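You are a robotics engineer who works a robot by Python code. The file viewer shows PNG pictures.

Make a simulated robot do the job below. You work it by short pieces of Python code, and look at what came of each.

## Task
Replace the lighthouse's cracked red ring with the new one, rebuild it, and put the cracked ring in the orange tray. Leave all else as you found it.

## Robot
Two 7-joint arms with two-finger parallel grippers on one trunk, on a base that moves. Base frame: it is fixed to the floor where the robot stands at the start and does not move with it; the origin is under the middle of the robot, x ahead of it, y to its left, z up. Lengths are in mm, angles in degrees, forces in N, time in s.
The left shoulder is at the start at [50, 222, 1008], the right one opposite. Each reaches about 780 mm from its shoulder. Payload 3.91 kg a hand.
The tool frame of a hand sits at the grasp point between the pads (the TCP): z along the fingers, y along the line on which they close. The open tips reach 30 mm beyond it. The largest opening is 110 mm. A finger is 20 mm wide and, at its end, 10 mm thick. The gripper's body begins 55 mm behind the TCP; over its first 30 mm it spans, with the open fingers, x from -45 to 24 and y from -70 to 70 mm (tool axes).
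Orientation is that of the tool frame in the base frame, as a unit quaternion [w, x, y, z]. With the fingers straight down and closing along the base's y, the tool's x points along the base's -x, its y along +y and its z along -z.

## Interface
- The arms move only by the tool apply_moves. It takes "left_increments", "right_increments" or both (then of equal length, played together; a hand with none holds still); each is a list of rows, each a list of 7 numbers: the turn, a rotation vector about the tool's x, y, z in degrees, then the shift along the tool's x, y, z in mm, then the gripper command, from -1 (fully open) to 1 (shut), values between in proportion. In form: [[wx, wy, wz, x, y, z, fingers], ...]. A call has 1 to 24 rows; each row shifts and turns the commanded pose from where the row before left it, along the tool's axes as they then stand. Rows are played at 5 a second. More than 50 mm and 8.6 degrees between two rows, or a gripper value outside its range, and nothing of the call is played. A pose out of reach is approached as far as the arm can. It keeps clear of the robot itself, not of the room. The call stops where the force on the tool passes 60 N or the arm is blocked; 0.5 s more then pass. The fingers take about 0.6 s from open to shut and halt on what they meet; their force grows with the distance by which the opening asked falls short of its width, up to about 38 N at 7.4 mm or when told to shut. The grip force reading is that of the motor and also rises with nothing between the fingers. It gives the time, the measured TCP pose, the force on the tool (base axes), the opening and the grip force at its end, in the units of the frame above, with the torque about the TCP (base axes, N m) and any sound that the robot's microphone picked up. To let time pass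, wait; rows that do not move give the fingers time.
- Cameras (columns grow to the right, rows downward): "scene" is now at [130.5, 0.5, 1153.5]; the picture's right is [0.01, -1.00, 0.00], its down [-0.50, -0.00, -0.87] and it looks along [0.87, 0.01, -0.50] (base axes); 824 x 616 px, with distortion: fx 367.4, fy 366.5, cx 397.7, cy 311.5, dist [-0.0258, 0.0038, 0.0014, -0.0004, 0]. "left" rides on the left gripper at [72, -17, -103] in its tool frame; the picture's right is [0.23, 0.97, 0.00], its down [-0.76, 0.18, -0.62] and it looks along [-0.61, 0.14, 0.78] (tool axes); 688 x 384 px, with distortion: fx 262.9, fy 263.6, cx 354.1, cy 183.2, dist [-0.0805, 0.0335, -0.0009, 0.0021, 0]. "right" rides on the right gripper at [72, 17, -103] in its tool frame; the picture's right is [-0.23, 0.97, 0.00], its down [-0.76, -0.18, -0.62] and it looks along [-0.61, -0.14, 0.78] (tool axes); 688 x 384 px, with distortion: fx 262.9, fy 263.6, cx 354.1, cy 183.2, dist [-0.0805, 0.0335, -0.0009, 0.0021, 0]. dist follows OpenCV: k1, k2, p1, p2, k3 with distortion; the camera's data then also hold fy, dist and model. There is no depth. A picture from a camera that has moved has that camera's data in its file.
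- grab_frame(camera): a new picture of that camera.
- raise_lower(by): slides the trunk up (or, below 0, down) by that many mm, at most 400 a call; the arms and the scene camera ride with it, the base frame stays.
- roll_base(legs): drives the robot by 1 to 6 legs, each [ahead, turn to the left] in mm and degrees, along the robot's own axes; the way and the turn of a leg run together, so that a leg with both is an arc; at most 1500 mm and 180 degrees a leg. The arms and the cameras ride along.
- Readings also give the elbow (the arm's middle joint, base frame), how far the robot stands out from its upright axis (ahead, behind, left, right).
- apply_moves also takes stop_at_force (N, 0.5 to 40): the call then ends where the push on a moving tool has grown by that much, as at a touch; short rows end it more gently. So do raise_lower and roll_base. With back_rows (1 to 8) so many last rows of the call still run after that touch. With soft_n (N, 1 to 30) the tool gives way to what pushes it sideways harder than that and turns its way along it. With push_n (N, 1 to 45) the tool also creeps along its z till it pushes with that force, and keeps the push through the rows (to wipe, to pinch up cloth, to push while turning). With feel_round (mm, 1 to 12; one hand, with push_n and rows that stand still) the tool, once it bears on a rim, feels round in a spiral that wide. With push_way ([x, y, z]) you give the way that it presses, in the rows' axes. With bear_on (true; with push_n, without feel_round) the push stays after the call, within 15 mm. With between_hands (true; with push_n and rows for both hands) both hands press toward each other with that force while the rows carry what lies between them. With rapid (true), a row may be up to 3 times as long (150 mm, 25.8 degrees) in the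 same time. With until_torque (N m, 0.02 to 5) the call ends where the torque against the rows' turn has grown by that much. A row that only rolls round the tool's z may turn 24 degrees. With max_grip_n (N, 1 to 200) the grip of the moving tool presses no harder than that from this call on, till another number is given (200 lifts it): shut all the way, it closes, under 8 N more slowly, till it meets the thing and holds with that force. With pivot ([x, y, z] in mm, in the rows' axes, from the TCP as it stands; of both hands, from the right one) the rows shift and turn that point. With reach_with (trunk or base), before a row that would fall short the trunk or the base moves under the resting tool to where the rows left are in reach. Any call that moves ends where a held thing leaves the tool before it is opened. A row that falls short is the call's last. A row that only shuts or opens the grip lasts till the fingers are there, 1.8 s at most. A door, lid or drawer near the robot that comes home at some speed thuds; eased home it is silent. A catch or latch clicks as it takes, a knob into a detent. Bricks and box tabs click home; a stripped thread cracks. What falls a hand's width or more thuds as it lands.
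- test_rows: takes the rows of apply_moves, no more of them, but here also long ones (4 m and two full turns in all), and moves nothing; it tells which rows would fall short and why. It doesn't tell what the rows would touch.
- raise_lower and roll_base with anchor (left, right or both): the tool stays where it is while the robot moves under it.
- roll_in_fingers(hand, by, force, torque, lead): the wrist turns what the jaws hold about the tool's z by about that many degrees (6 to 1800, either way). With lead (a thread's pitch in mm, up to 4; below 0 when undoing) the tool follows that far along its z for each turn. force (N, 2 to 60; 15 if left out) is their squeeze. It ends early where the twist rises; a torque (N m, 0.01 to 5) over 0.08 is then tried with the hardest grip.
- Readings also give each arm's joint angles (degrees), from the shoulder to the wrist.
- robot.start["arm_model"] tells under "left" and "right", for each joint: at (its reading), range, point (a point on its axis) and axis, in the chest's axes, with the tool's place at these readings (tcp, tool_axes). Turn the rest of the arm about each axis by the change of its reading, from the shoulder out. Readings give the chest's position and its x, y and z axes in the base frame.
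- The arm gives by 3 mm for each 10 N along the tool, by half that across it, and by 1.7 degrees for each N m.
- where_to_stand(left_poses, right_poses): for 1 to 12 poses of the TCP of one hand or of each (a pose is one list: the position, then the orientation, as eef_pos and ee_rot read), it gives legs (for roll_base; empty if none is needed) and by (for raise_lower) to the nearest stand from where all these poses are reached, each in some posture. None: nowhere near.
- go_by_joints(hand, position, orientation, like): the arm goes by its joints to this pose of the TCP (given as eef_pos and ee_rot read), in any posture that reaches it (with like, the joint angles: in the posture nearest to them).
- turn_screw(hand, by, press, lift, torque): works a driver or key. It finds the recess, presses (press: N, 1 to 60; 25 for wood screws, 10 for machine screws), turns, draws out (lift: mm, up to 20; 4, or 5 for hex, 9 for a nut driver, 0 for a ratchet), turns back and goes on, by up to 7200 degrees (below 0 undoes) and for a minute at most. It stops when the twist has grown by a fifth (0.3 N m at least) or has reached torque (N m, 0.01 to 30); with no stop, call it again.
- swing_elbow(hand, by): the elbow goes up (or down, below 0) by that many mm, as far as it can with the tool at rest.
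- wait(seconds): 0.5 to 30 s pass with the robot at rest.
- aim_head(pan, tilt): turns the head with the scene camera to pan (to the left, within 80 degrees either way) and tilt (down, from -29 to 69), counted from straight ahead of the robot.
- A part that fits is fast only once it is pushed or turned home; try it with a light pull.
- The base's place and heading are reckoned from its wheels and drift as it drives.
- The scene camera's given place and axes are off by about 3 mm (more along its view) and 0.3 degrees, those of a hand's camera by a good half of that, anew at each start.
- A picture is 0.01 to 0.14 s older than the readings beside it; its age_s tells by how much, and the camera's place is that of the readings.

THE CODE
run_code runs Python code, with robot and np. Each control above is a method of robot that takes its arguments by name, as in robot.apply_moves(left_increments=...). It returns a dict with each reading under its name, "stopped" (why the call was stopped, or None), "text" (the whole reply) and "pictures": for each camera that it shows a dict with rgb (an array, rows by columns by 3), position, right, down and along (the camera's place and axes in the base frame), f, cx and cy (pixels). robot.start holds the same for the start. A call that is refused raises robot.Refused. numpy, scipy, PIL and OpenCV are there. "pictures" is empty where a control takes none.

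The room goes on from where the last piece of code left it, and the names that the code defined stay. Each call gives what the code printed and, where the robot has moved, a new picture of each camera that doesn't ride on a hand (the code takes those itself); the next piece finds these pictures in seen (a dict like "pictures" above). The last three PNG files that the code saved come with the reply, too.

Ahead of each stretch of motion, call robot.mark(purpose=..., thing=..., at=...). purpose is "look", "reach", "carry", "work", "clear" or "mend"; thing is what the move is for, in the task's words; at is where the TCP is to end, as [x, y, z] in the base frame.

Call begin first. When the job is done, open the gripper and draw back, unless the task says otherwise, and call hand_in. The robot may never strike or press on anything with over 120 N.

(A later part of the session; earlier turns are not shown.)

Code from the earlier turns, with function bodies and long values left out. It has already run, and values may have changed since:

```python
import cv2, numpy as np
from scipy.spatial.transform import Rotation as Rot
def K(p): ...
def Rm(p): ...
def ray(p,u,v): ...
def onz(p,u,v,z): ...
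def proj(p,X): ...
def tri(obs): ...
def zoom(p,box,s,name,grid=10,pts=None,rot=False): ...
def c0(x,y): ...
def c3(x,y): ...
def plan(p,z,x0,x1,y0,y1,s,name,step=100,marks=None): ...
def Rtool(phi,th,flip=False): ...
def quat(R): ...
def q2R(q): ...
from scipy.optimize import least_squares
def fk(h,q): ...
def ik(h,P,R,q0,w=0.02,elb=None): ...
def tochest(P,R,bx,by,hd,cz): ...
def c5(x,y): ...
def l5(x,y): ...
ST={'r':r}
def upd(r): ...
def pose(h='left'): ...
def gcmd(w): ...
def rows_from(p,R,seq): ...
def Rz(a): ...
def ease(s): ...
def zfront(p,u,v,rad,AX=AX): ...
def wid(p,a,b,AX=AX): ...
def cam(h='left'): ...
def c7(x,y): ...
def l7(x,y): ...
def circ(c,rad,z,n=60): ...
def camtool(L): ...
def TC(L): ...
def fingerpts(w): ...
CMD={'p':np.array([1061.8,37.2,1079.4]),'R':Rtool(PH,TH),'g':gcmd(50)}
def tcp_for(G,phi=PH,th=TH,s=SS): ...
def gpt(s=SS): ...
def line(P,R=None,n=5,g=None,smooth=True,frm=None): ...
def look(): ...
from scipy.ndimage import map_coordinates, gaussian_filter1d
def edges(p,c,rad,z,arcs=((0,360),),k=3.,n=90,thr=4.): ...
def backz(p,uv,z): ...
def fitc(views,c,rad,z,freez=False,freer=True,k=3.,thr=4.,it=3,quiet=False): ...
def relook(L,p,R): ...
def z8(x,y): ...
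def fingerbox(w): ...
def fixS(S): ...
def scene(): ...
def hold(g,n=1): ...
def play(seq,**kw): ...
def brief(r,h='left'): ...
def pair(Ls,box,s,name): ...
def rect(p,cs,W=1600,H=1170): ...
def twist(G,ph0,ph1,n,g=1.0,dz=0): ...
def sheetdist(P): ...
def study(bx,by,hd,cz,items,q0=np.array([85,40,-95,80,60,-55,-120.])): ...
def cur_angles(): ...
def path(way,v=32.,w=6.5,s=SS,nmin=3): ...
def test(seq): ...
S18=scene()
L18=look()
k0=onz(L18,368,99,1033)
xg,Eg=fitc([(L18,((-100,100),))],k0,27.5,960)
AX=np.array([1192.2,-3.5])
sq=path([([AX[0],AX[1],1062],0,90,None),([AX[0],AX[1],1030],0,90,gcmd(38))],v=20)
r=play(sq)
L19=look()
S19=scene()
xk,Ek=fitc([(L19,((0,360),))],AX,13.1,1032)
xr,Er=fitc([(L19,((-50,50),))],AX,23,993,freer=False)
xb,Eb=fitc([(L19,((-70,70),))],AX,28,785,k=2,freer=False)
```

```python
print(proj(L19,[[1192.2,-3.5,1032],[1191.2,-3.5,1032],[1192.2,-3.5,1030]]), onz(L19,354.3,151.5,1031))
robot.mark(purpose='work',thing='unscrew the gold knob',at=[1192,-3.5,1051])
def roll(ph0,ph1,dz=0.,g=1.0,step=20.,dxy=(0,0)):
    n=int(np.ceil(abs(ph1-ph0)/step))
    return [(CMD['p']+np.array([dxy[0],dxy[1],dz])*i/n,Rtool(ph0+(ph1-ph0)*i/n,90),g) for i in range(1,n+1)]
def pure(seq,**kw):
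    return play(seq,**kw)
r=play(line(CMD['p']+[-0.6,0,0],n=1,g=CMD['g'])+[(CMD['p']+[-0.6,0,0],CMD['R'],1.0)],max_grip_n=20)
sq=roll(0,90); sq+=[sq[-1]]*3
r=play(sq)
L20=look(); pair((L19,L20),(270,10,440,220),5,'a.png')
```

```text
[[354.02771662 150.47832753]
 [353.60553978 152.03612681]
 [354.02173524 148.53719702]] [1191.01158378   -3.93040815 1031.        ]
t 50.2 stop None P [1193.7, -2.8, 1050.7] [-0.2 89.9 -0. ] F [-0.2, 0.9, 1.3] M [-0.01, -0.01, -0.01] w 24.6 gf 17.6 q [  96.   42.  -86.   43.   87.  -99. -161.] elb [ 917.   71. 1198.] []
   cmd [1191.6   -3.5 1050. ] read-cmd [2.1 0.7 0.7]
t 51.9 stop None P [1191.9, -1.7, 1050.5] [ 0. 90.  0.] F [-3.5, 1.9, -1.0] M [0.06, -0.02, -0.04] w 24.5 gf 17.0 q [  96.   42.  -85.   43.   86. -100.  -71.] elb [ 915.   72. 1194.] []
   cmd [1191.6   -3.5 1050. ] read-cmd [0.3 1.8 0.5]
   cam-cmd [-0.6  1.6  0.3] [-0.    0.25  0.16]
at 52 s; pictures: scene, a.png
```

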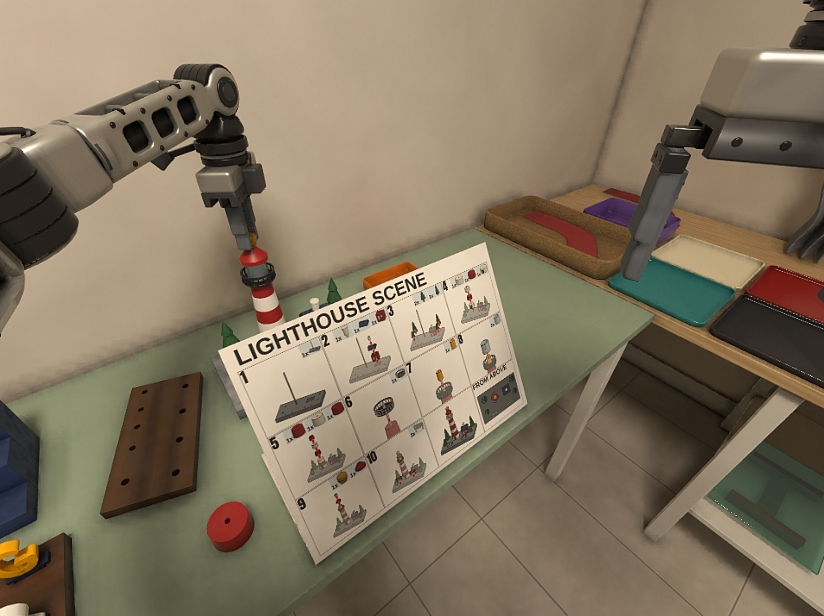

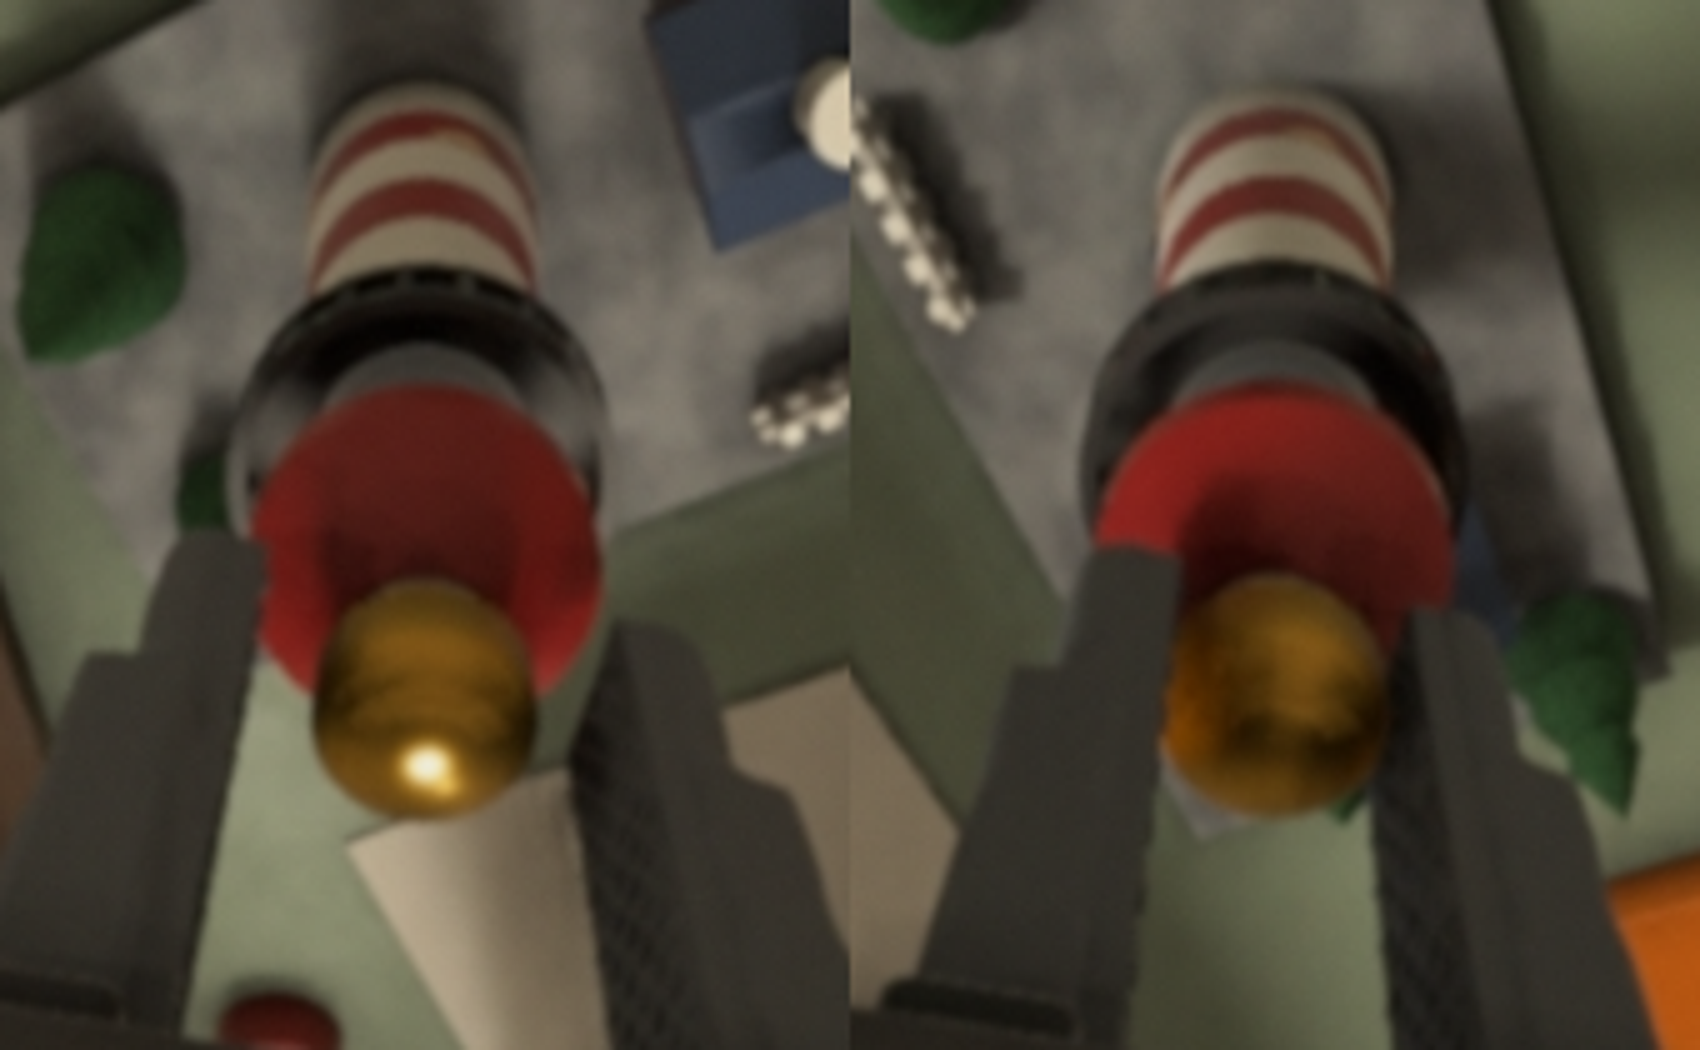

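```python
AX=np.array([1190.8,-3.4])
def orbit(ph0,ph1,z0,z1,e=0.,g=1.0,step=8.4):
    n=int(np.ceil(abs(ph1-ph0)/step)); out=[]
    for i in range(1,n+1):
        R=Rtool(ph0+(ph1-ph0)*i/n,90); out.append((np.r_[AX,z0+(z1-z0)*i/n]-e*R[:,0],R,g))
    return out
sq=orbit(90,310,1050,1052,e=-0.8,step=20)
try:
    test(sq)
except Exception as ex: print(ex)
print([l for l in ST['r']['text'].split('\n') if 'allow' in l])
```

```text
11 rows: every row is in reach
["left joints allow a turn about the tool's z of: [100.0, -240.0]"]
at 52 s; pictures: scene
```

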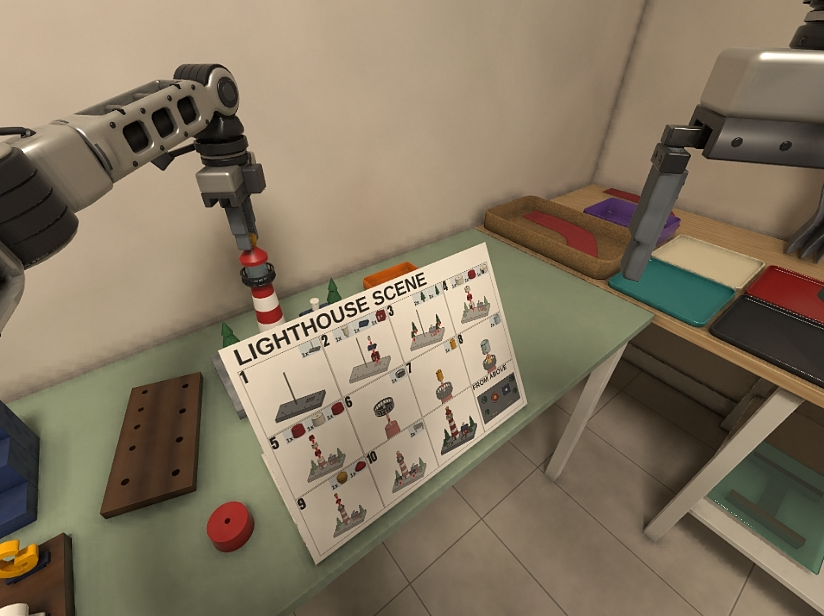

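```python
try:
    r=play(sq+[sq[-1]]*3)
except robot.Refused as ex:
    print('refused',ex)
    sq=orbit(90,310,1050,1052,e=-0.8); r=play(sq+[sq[-1]]*3)
L21=look(); pair((L20,L21),(270,10,440,220),5,'a.png')
S21=scene(); pair((S19,S21),(220,215,285,295),12,'b.png')
```

```text
t 54.8 stop None P [1192.4, -3.3, 1052.2] [-25.   89.8  -0.1] F [4.1, -0.7, -1.9] M [-0.02, -0.05, 0.0] w 24.5 gf 17.7 q [ 96.  43. -84.  44.  86. -99. 150.] elb [ 915.   75. 1199.] []
   cmd [1191.3   -4.  1052. ] read-cmd [1.1 0.7 0.2]
   cam-cmd [ 0.6 -0.3  0.3] [-0.03 -0.24  0.15]
at 55 s; pictures: scene, a.png, b.png
```

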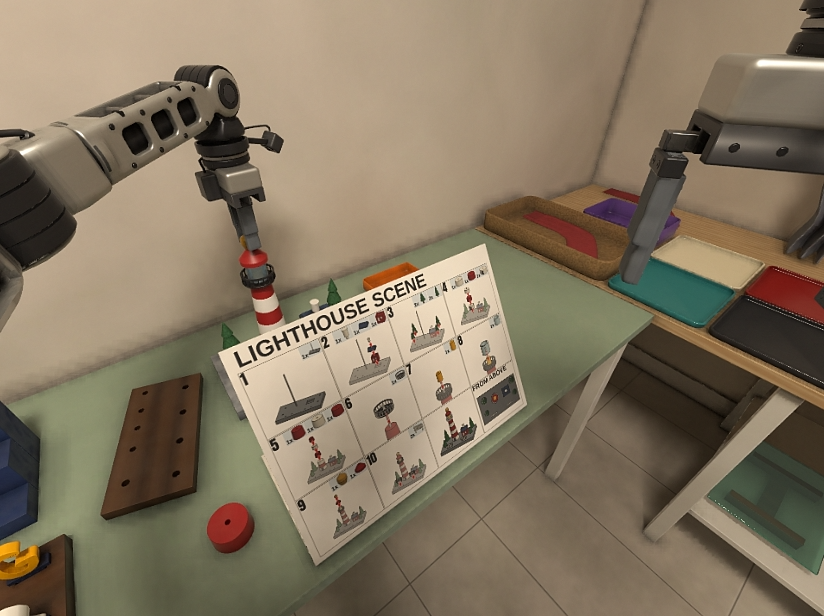

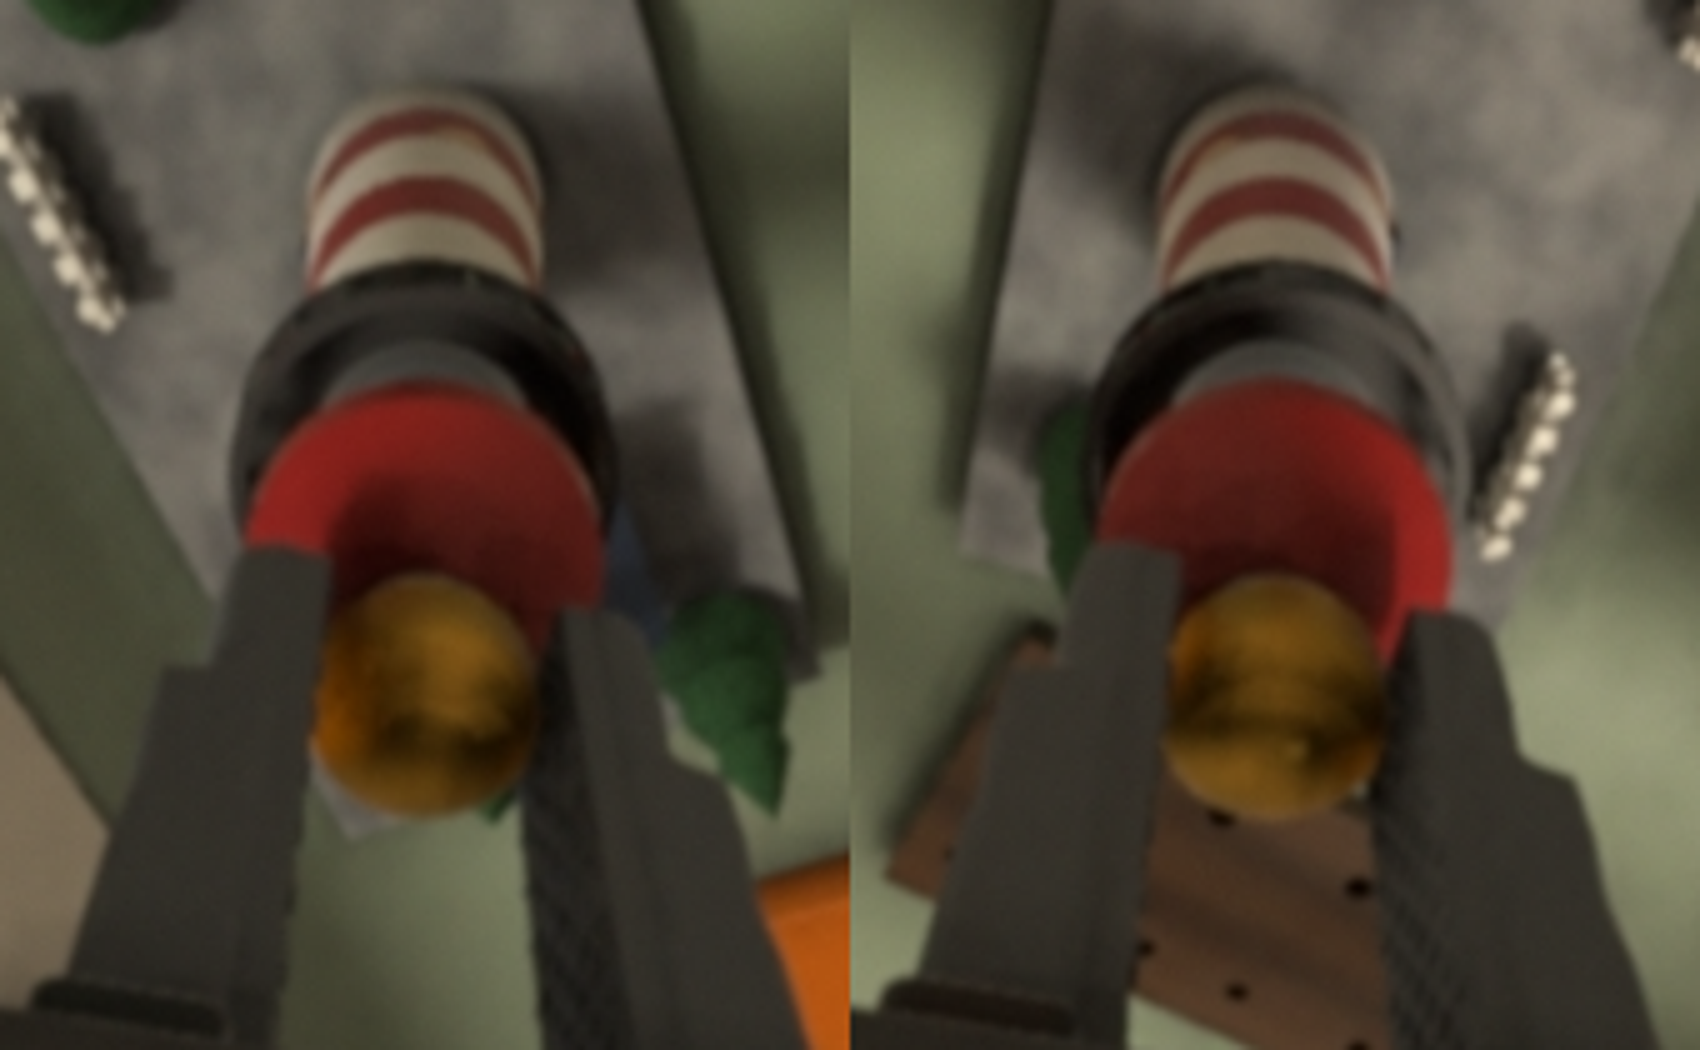

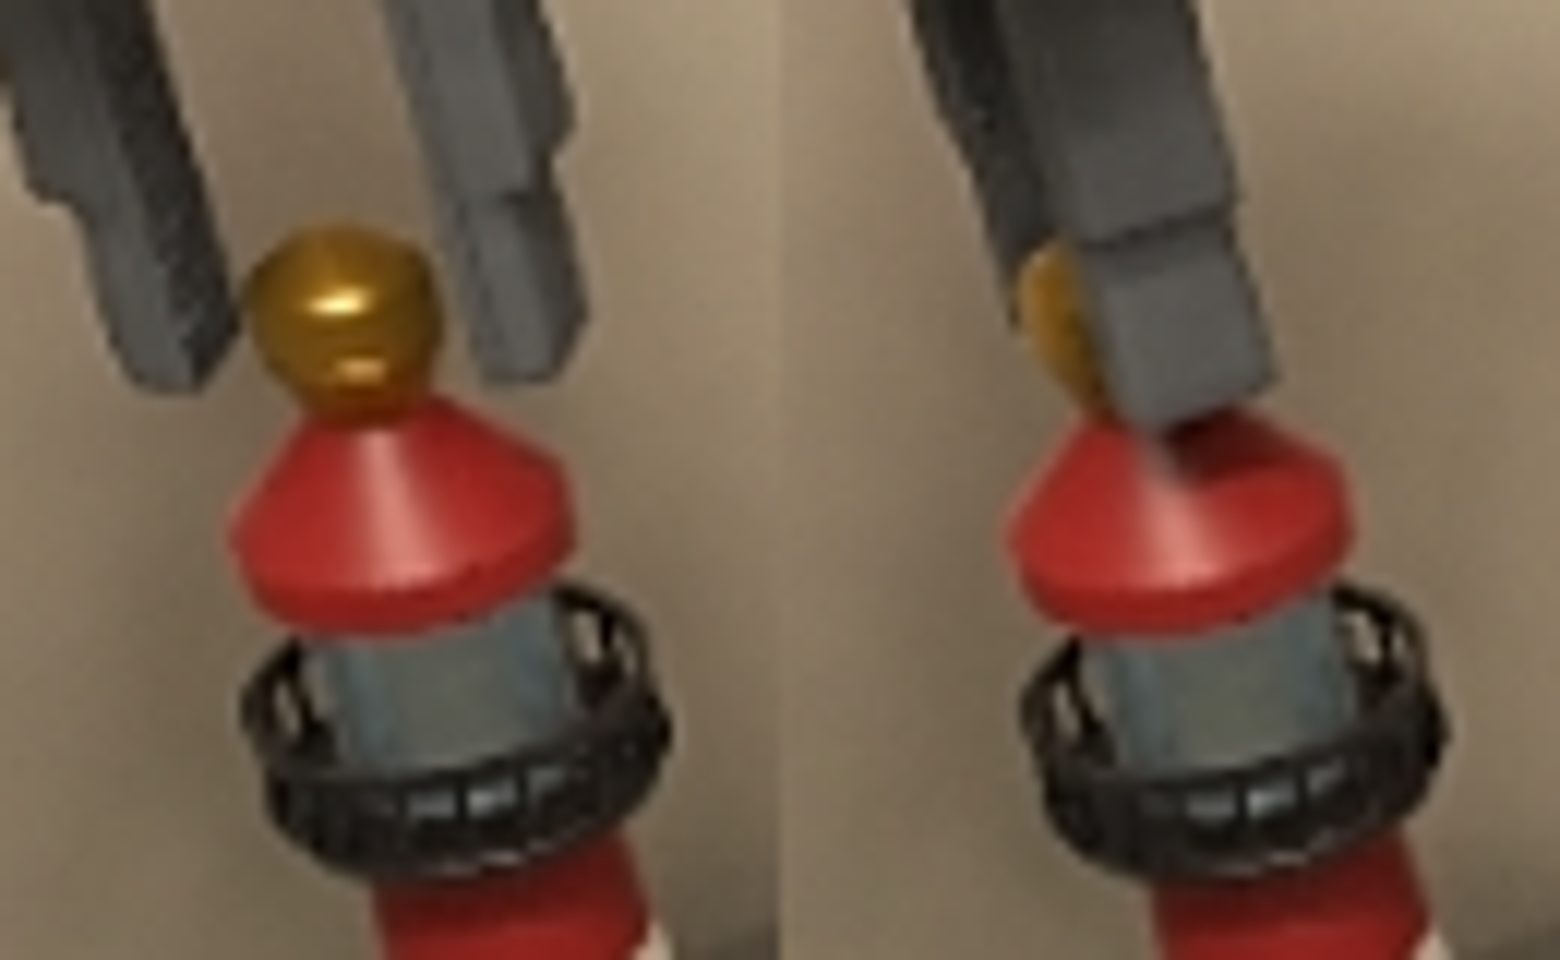

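```python
sq=line(CMD['p']+[0.8,-0.1,2.0],n=3,smooth=False); sq+=[sq[-1]]*3
r=play(sq)
L22=look(); pair((L21,L22),(270,10,440,220),5,'a.png')
```

```text
t 56.1 stop None P [1192.5, -3.3, 1052.2] [-88.4  89.7   0.2] F [-0.7, -2.9, -5.7] M [-0.09, -0.04, -0.01] w 24.5 gf 17.6 q [ 96.  43. -84.  44.  86. -99. 149.] elb [ 916.   74. 1195.] []
   cmd [1192.1   -4.1 1054. ] read-cmd [ 0.4  0.8 -1.8]
   cam-cmd [ 0.5  0.  -1.1] [ 0.12 -0.04  0.06]
at 56 s; pictures: scene, a.png
```

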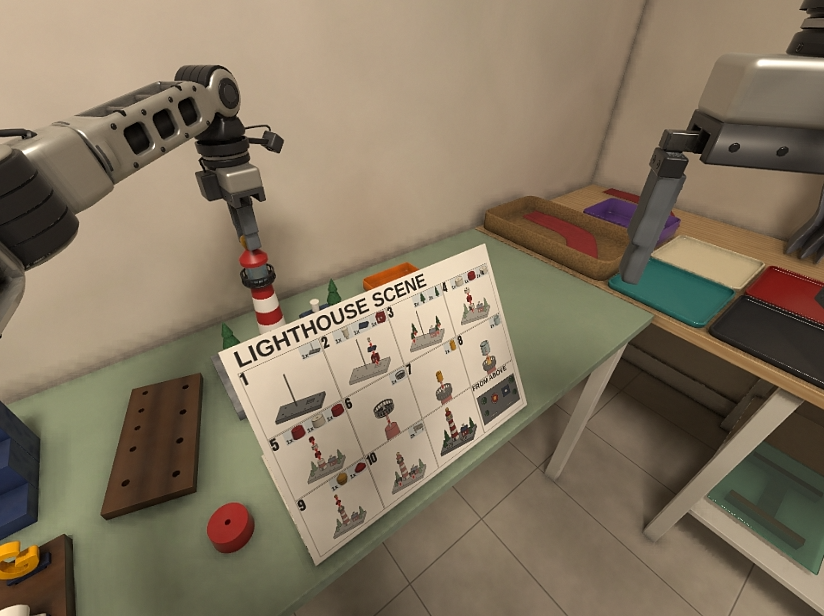

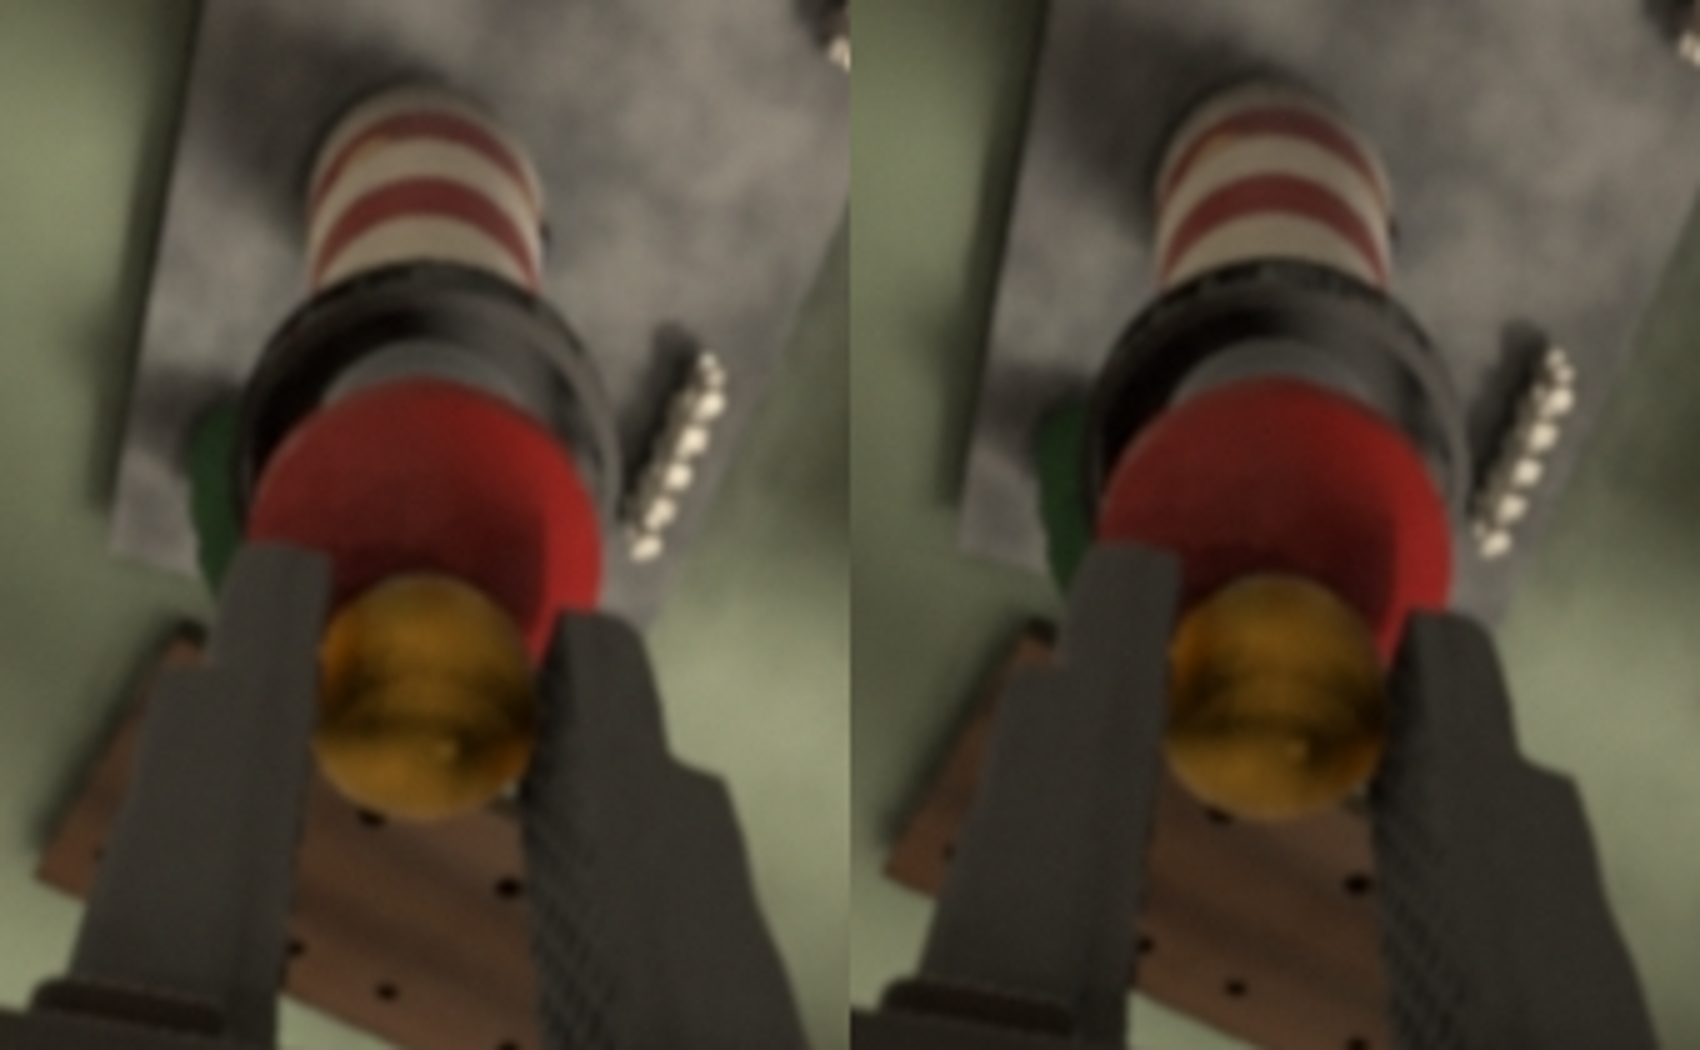

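```python
AX=np.array([1191.2,-3.6]); TURN=347
def back(ph0,ph1,z,w=33):
    g=gcmd(w)
    sq=[(np.r_[CMD['p'][:2],z],CMD['R'],g)]*1
    r=play(sq)
    return play(orbit(ph0,ph1,z,z,g=g,step=23.5))
r=back(310,0,1051)
L23=look();S23=scene()
r=play(hold(1.0),max_grip_n=20)
sq=orbit(0,315,1051,1053.5,step=21); r=play(sq+[sq[-1]]*2); TURN+=315
L24=look(); pair((L19,L23,L24),(290,60,420,190),4.5,'a.png')
S24=scene(); pair((S19,S23,S24),(220,215,285,295),8,'b.png')
```

```text
t 56.9 stop None P [1193.4, -2.6, 1052.4] [-88.4  89.7   0.2] F [0.2, -1.2, 0.2] M [0.01, -0.05, 0.02] w 33.4 gf 0.1 q [ 96.  42. -84.  43.  86. -99. 149.] elb [ 916.   72. 1197.] []
   cmd [1192.1   -4.1 1051. ] read-cmd [1.3 1.5 1.4]
t 60.3 stop None P [1191.4, -2.2, 1052.3] [-63.6  89.7   0.2] F [-0.3, -0.8, 0.3] M [0.05, -0.03, -0.01] w 33.4 gf 0.0 q [  96.   43.  -85.   44.   87.  -99. -161.] elb [ 918.   73. 1197.] []
   cmd [1191.2   -3.6 1051. ] read-cmd [0.2 1.4 1.3]
   cam-cmd [-0.2  0.8  1.4] [-0.05 -0.02 -0.39]
t 61.1 stop None P [1191.3, -2.5, 1052.4] [-90.   89.8   0.2] F [0.1, 0.2, 0.1] M [-0.03, -0.04, -0.01] w 23.6 gf 18.7 q [  96.   43.  -85.   44.   87.  -99. -160.] elb [ 918.   73. 1197.] []
   cmd [1191.2   -3.6 1051. ] read-cmd [0.1 1.1 1.4]
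t 64.6 stop None P [1192.4, -3.0, 1054.3] [-157.5   89.8    0.1] F [-1.7, -0.7, -5.1] M [0.0, 0.02, -0.02] w 23.6 gf 18.9 q [  96.   43.  -84.   43.   86. -100.  154.] elb [ 916.   70. 1196.] []
   cmd [1191.2   -3.6 1053.5] read-cmd [1.2 0.6 0.8]
   cam-cmd [ 1.4  1.5 -0.8] [-0.03  0.04 -0.13]
at 65 s; pictures: scene, a.png, b.png
```

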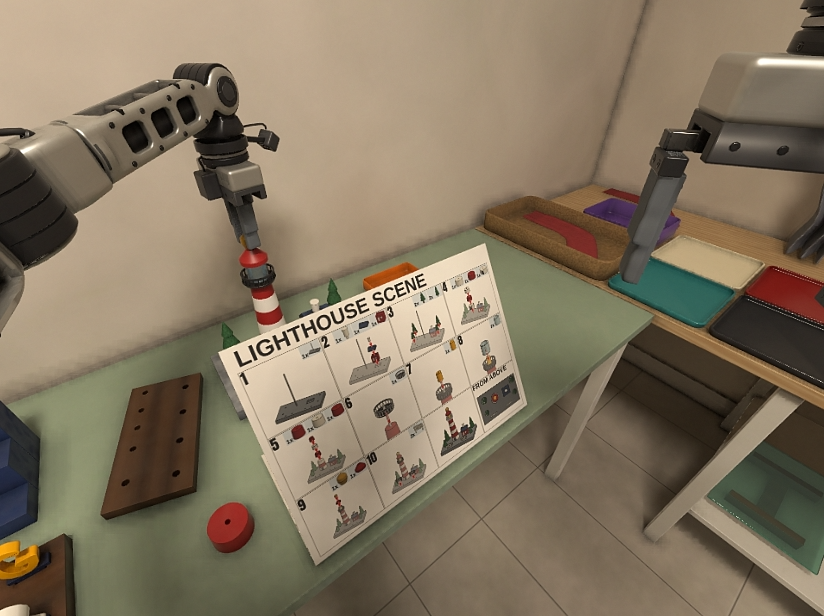

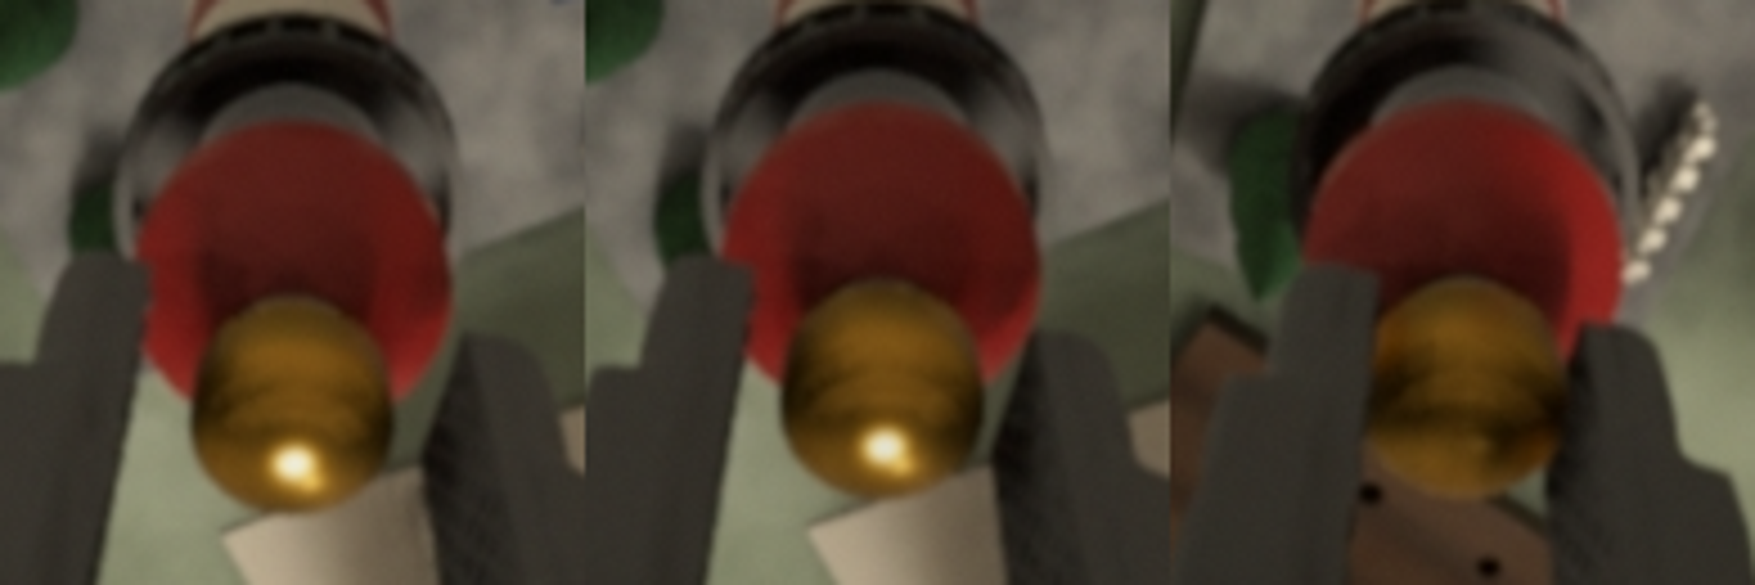

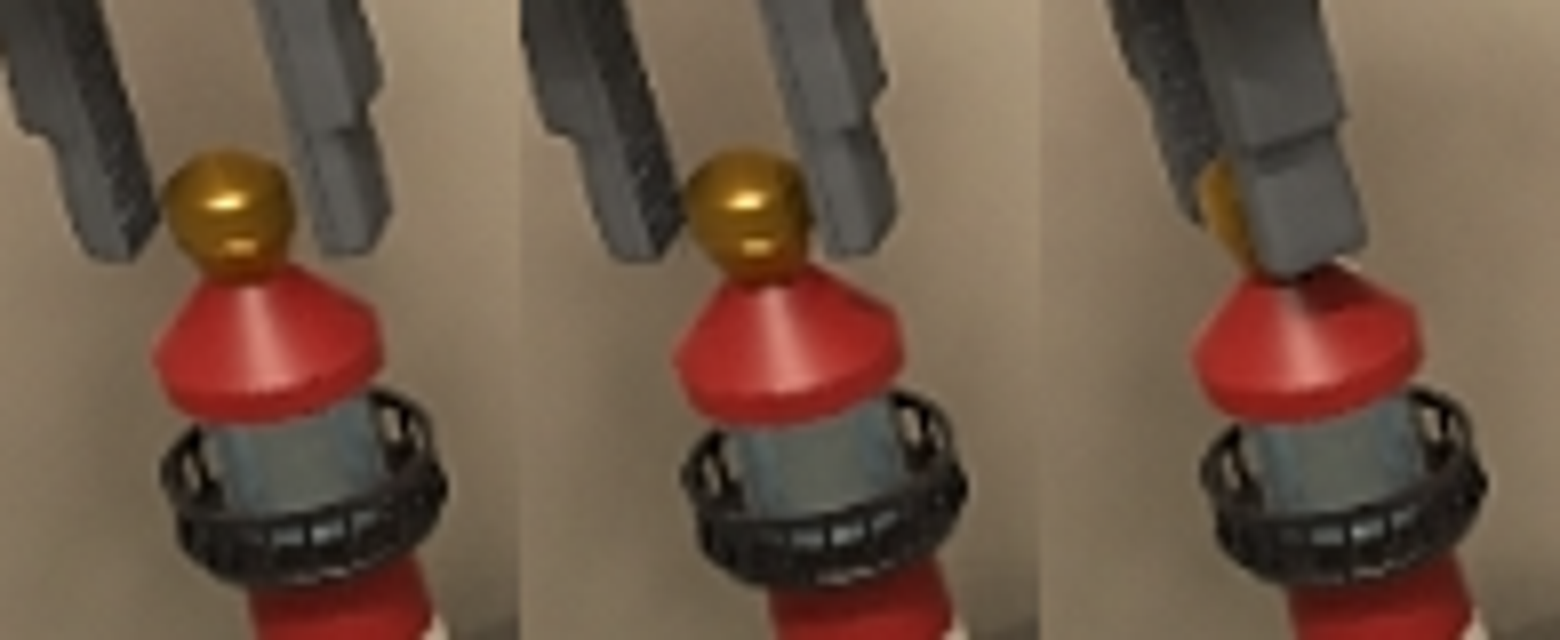

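```python
AX=np.array([1191.3,-3.6])
r=back(315,0,1051)
L25=look();S25=scene()
def shift(A,B,box,maxs=6):
    x0,y0,x1,y1=box
    from scipy.ndimage import gaussian_filter
    def nrm(I): 
        I=gaussian_filter(I['rgb'].astype(float),(0.6,0.6,0)); return I
    a=nrm(A)[y0:y1,x0:x1]; b=nrm(B); yy,xx=np.mgrid[y0:y1,x0:x1]
    def f(x):
        c=np.stack([map_coordinates(b[...,ch],[yy+x[1],xx+x[0]],order=1) for ch in range(3)],-1)
        return (c*(a.sum((0,1))/c.sum((0,1)))-a).ravel()
    best=min(((np.sum(f([dx,dy])**2),dx,dy) for dx in range(-maxs,maxs+1,2) for dy in range(-maxs,maxs+1,2)))
    return least_squares(f,[best[1]+.3,best[2]+.3],diff_step=None,x_scale=1,jac='3-point').x.round(2)
for L in (L23,L25):
    print('hand: roof',shift(L19,L,(330,80,378,100)),'knob near',shift(L19,L,(340,119,368,133)),'knob far',shift(L19,L,(340,167,368,179)))
for S in (S23,S25):
    print('scene: roof',shift(S19,S,(236,254,270,270),2),'knob top',shift(S19,S,(241,230,252,244),2))
pair((L19,L23,L25),(290,60,420,190),4.5,'a.png')
pair((S19,S23,S25),(230,225,275,275),12,'b.png')
```

```text
t 65.4 stop None P [1191.7, -3.5, 1052.7] [-4.1 89.6 -0.2] F [-0.2, 0.5, 0.7] M [-0.05, -0.01, 0.01] w 32.8 gf 0.0 q [ 96.  43. -84.  45.  86. -99. 155.] elb [ 914.   74. 1194.] []
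   cmd [1191.2   -3.6 1051. ] read-cmd [0.5 0.1 1.7]
t 68.7 stop None P [1191.0, -2.0, 1052.2] [-45.1  89.8   0.1] F [0.1, 0.3, 0.6] M [0.0, 0.01, 0.01] w 32.8 gf 0.1 q [  97.   43.  -87.   44.   88.  -99. -161.] elb [ 916.   75. 1198.] []
   cmd [1191.3   -3.6 1051. ] read-cmd [-0.3  1.6  1.2]
   cam-cmd [-0.3  1.8  1.4] [-0.1  -0.13 -0.35]
hand: roof [ 0.73 -3.34] knob near [ 1.01 -3.5 ] knob far [ 2.29 -2.96]
hand: roof [ 1.66 -3.72] knob near [ 2.06 -3.18] knob far [ 2.61 -2.59]
scene: roof [0.03 0.2 ] knob top [ 0.01 -0.13]
scene: roof [-0.09 -0.26] knob top [-0.36 -1.13]
at 69 s; pictures: scene, a.png, b.png
```

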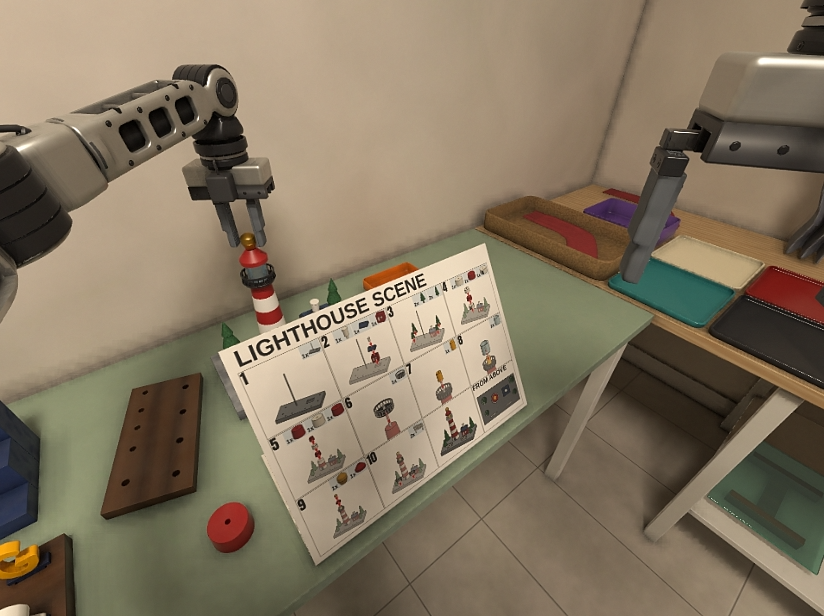

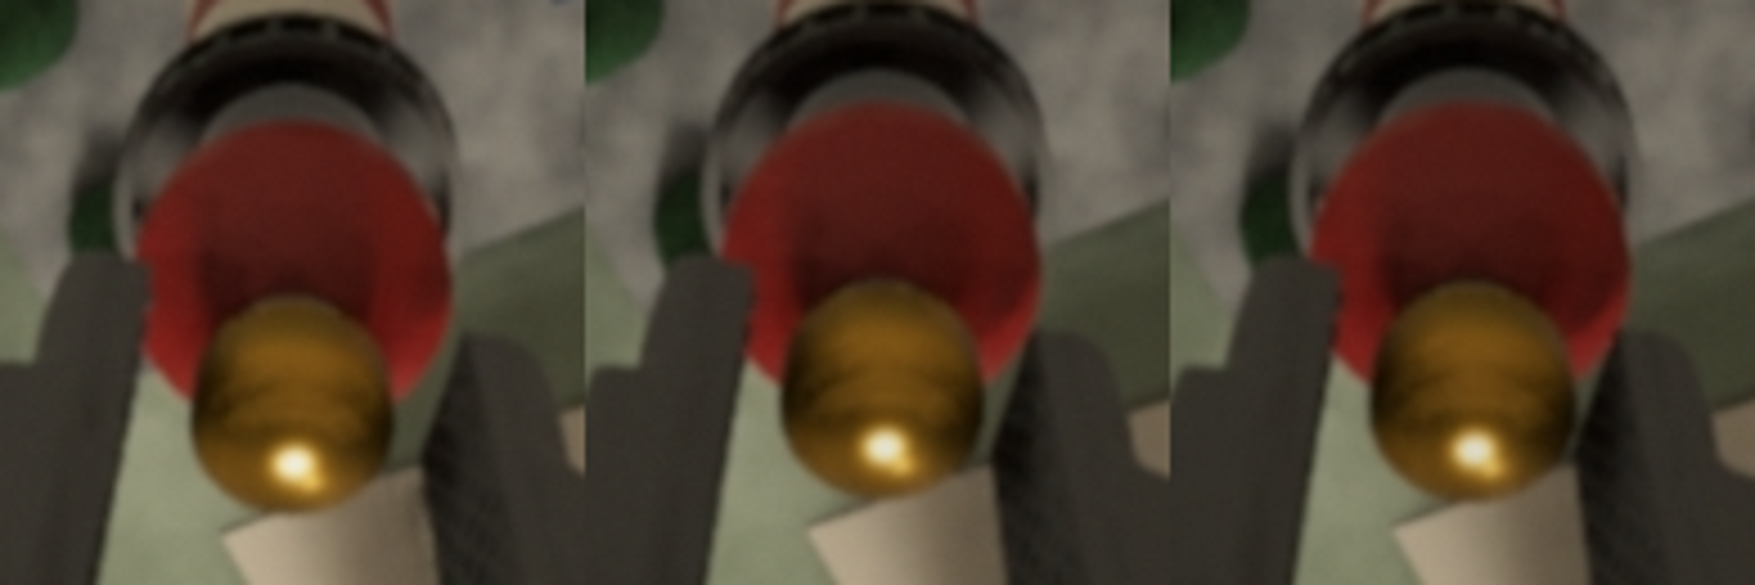

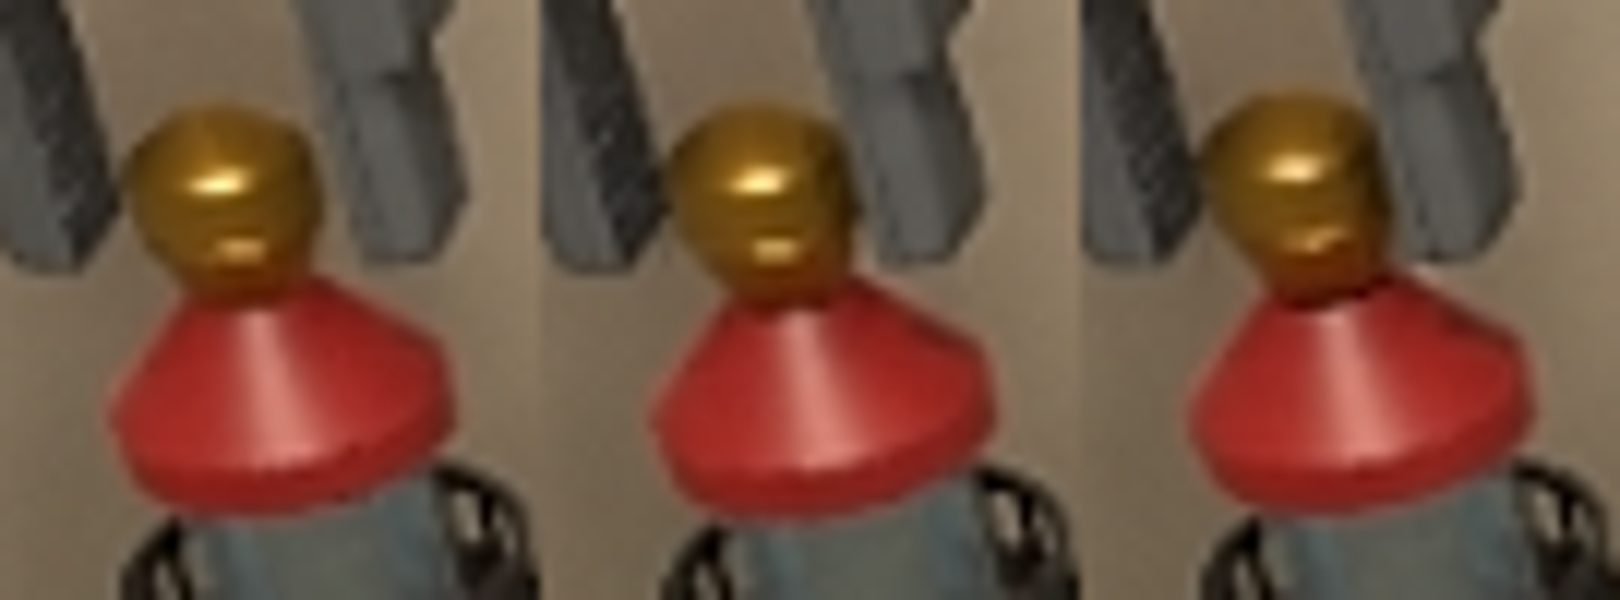

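```python
AX=np.array([1191.3,-4.0])
def rise(): return TURN/360*0.8
def stroke_out():
    global TURN
    z=1050+rise()
    r=play([(np.r_[AX,z],Rtool(0,90),CMD['g']),(np.r_[AX,z],Rtool(0,90),1.0)],max_grip_n=20)
    sq=orbit(0,315,z,z+0.7+1.8,step=21); r=play(sq+[sq[-1]]*2); TURN+=315
    return r
for i in range(3):
    r=stroke_out(); print('TURN',TURN,'Fz',r['left_force'][2])
    if r['stopped'] or r['left_force'][2]>-2.2: break
    if i<2: back(315,0,1050+rise())
L26=look();S26=scene()
pair((L24,L26),(290,60,420,190),5,'a.png')
pair((S24,S26),(225,215,280,275),12,'b.png')
```

```text
t 69.5 stop None P [1191.9, -2.8, 1054.4] [-26.7  89.7   0.1] F [2.7, 0.9, -0.5] M [0.02, -0.03, 0.04] w 24.0 gf 17.3 q [  97.   43.  -87.   44.   88.  -99. -160.] elb [ 915.   77. 1200.] []
   cmd [1191.3   -4.  1051.5] read-cmd [0.6 1.2 2.9]
t 73.0 stop None P [1191.9, -2.8, 1053.6] [-112.5   89.8    0.2] F [-1.4, 0.3, -4.9] M [-0.02, 0.04, -0.04] w 23.9 gf 17.5 q [  96.   43.  -84.   43.   86. -100.  154.] elb [ 919.   73. 1194.] []
   cmd [1191.3   -4.  1054. ] read-cmd [ 0.6  1.2 -0.4]
TURN 977 Fz -4.9
t 73.9 stop None P [1191.0, -3.2, 1055.4] [-112.5   89.8    0.2] F [-0.7, -0.1, -1.0] M [-0.01, 0.01, 0.01] w 32.8 gf 0.1 q [  96.   43.  -84.   44.   86. -100.  154.] elb [ 916.   74. 1195.] []
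   cmd [1191.3   -4.  1052.2] read-cmd [-0.3  0.8  3.2]
t 77.4 stop None P [1191.5, -3.5, 1053.7] [-45.1  89.5   0.3] F [-0.3, -0.2, -0.2] M [0.0, -0.01, 0.04] w 32.8 gf 0.0 q [  96.   43.  -86.   45.   87.  -99. -160.] elb [ 917.   75. 1200.] []
   cmd [1191.3   -4.  1052.2] read-cmd [0.2 0.5 1.5]
t 78.2 stop None P [1191.4, -3.2, 1053.7] [-45.1  89.5   0.3] F [-0.5, 0.7, 1.3] M [-0.03, -0.03, 0.0] w 24.1 gf 17.5 q [  96.   43.  -86.   45.   87.  -99. -160.] elb [ 917.   75. 1200.] []
   cmd [1191.3   -4.  1052.2] read-cmd [0.1 0.8 1.5]
t 81.9 stop None P [1191.3, -3.5, 1054.8] [-0. 90.  0.] F [-1.3, 1.6, -3.6] M [0.05, 0.04, -0.03] w 24.1 gf 17.9 q [  96.   43.  -84.   44.   86. -100.  155.] elb [ 918.   74. 1195.] []
   cmd [1191.3   -4.  1054.7] read-cmd [0.  0.5 0.1]
TURN 1292 Fz -3.6
t 82.7 stop None P [1191.0, -3.8, 1056.1] [-67.5  89.8   0.1] F [0.5, 0.1, 0.1] M [-0.01, 0.0, 0.01] w 32.8 gf 0.0 q [  96.   43.  -84.   44.   86. -100.  155.] elb [ 918.   74. 1195.] []
   cmd [1191.3   -4.  1052.9] read-cmd [-0.3  0.2  3.2]
t 86.0 stop None P [1191.8, -2.9, 1054.4] [-90.2  89.8   0.2] F [0.9, -0.3, -0.2] M [0.04, 0.01, 0.02] w 32.8 gf 0.1 q [  98.   42.  -88.   43.   88.  -99. -161.] elb [ 915.   72. 1199.] []
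   cmd [1191.3   -4.  1052.9] read-cmd [0.5 1.1 1.5]
t 86.9 stop None P [1191.8, -2.9, 1054.7] [-90.   89.9   0.1] F [0.6, -0.6, 0.9] M [0.01, 0.01, 0.0] w 24.0 gf 17.5 q [  98.   43.  -88.   43.   88.  -99. -161.] elb [ 915.   72. 1199.] []
   cmd [1191.3   -4.  1052.9] read-cmd [0.5 1.1 1.8]
t 90.5 stop None P [1192.2, -3.8, 1058.7] [-0. 90.  0.] F [0.1, 0.5, -0.4] M [0.01, -0.02, -0.03] w 24.0 gf 17.0 q [  96.   42.  -83.   43.   85. -100.  154.] elb [ 919.   70. 1196.] []
   cmd [1191.3   -4.  1055.4] read-cmd [0.9 0.2 3.3]
TURN 1607 Fz -0.4
   cam-cmd [ 0.2 -0.2  2.6] [-0.02 -0.05 -0.08]
at 91 s; pictures: scene, a.png, b.png
```

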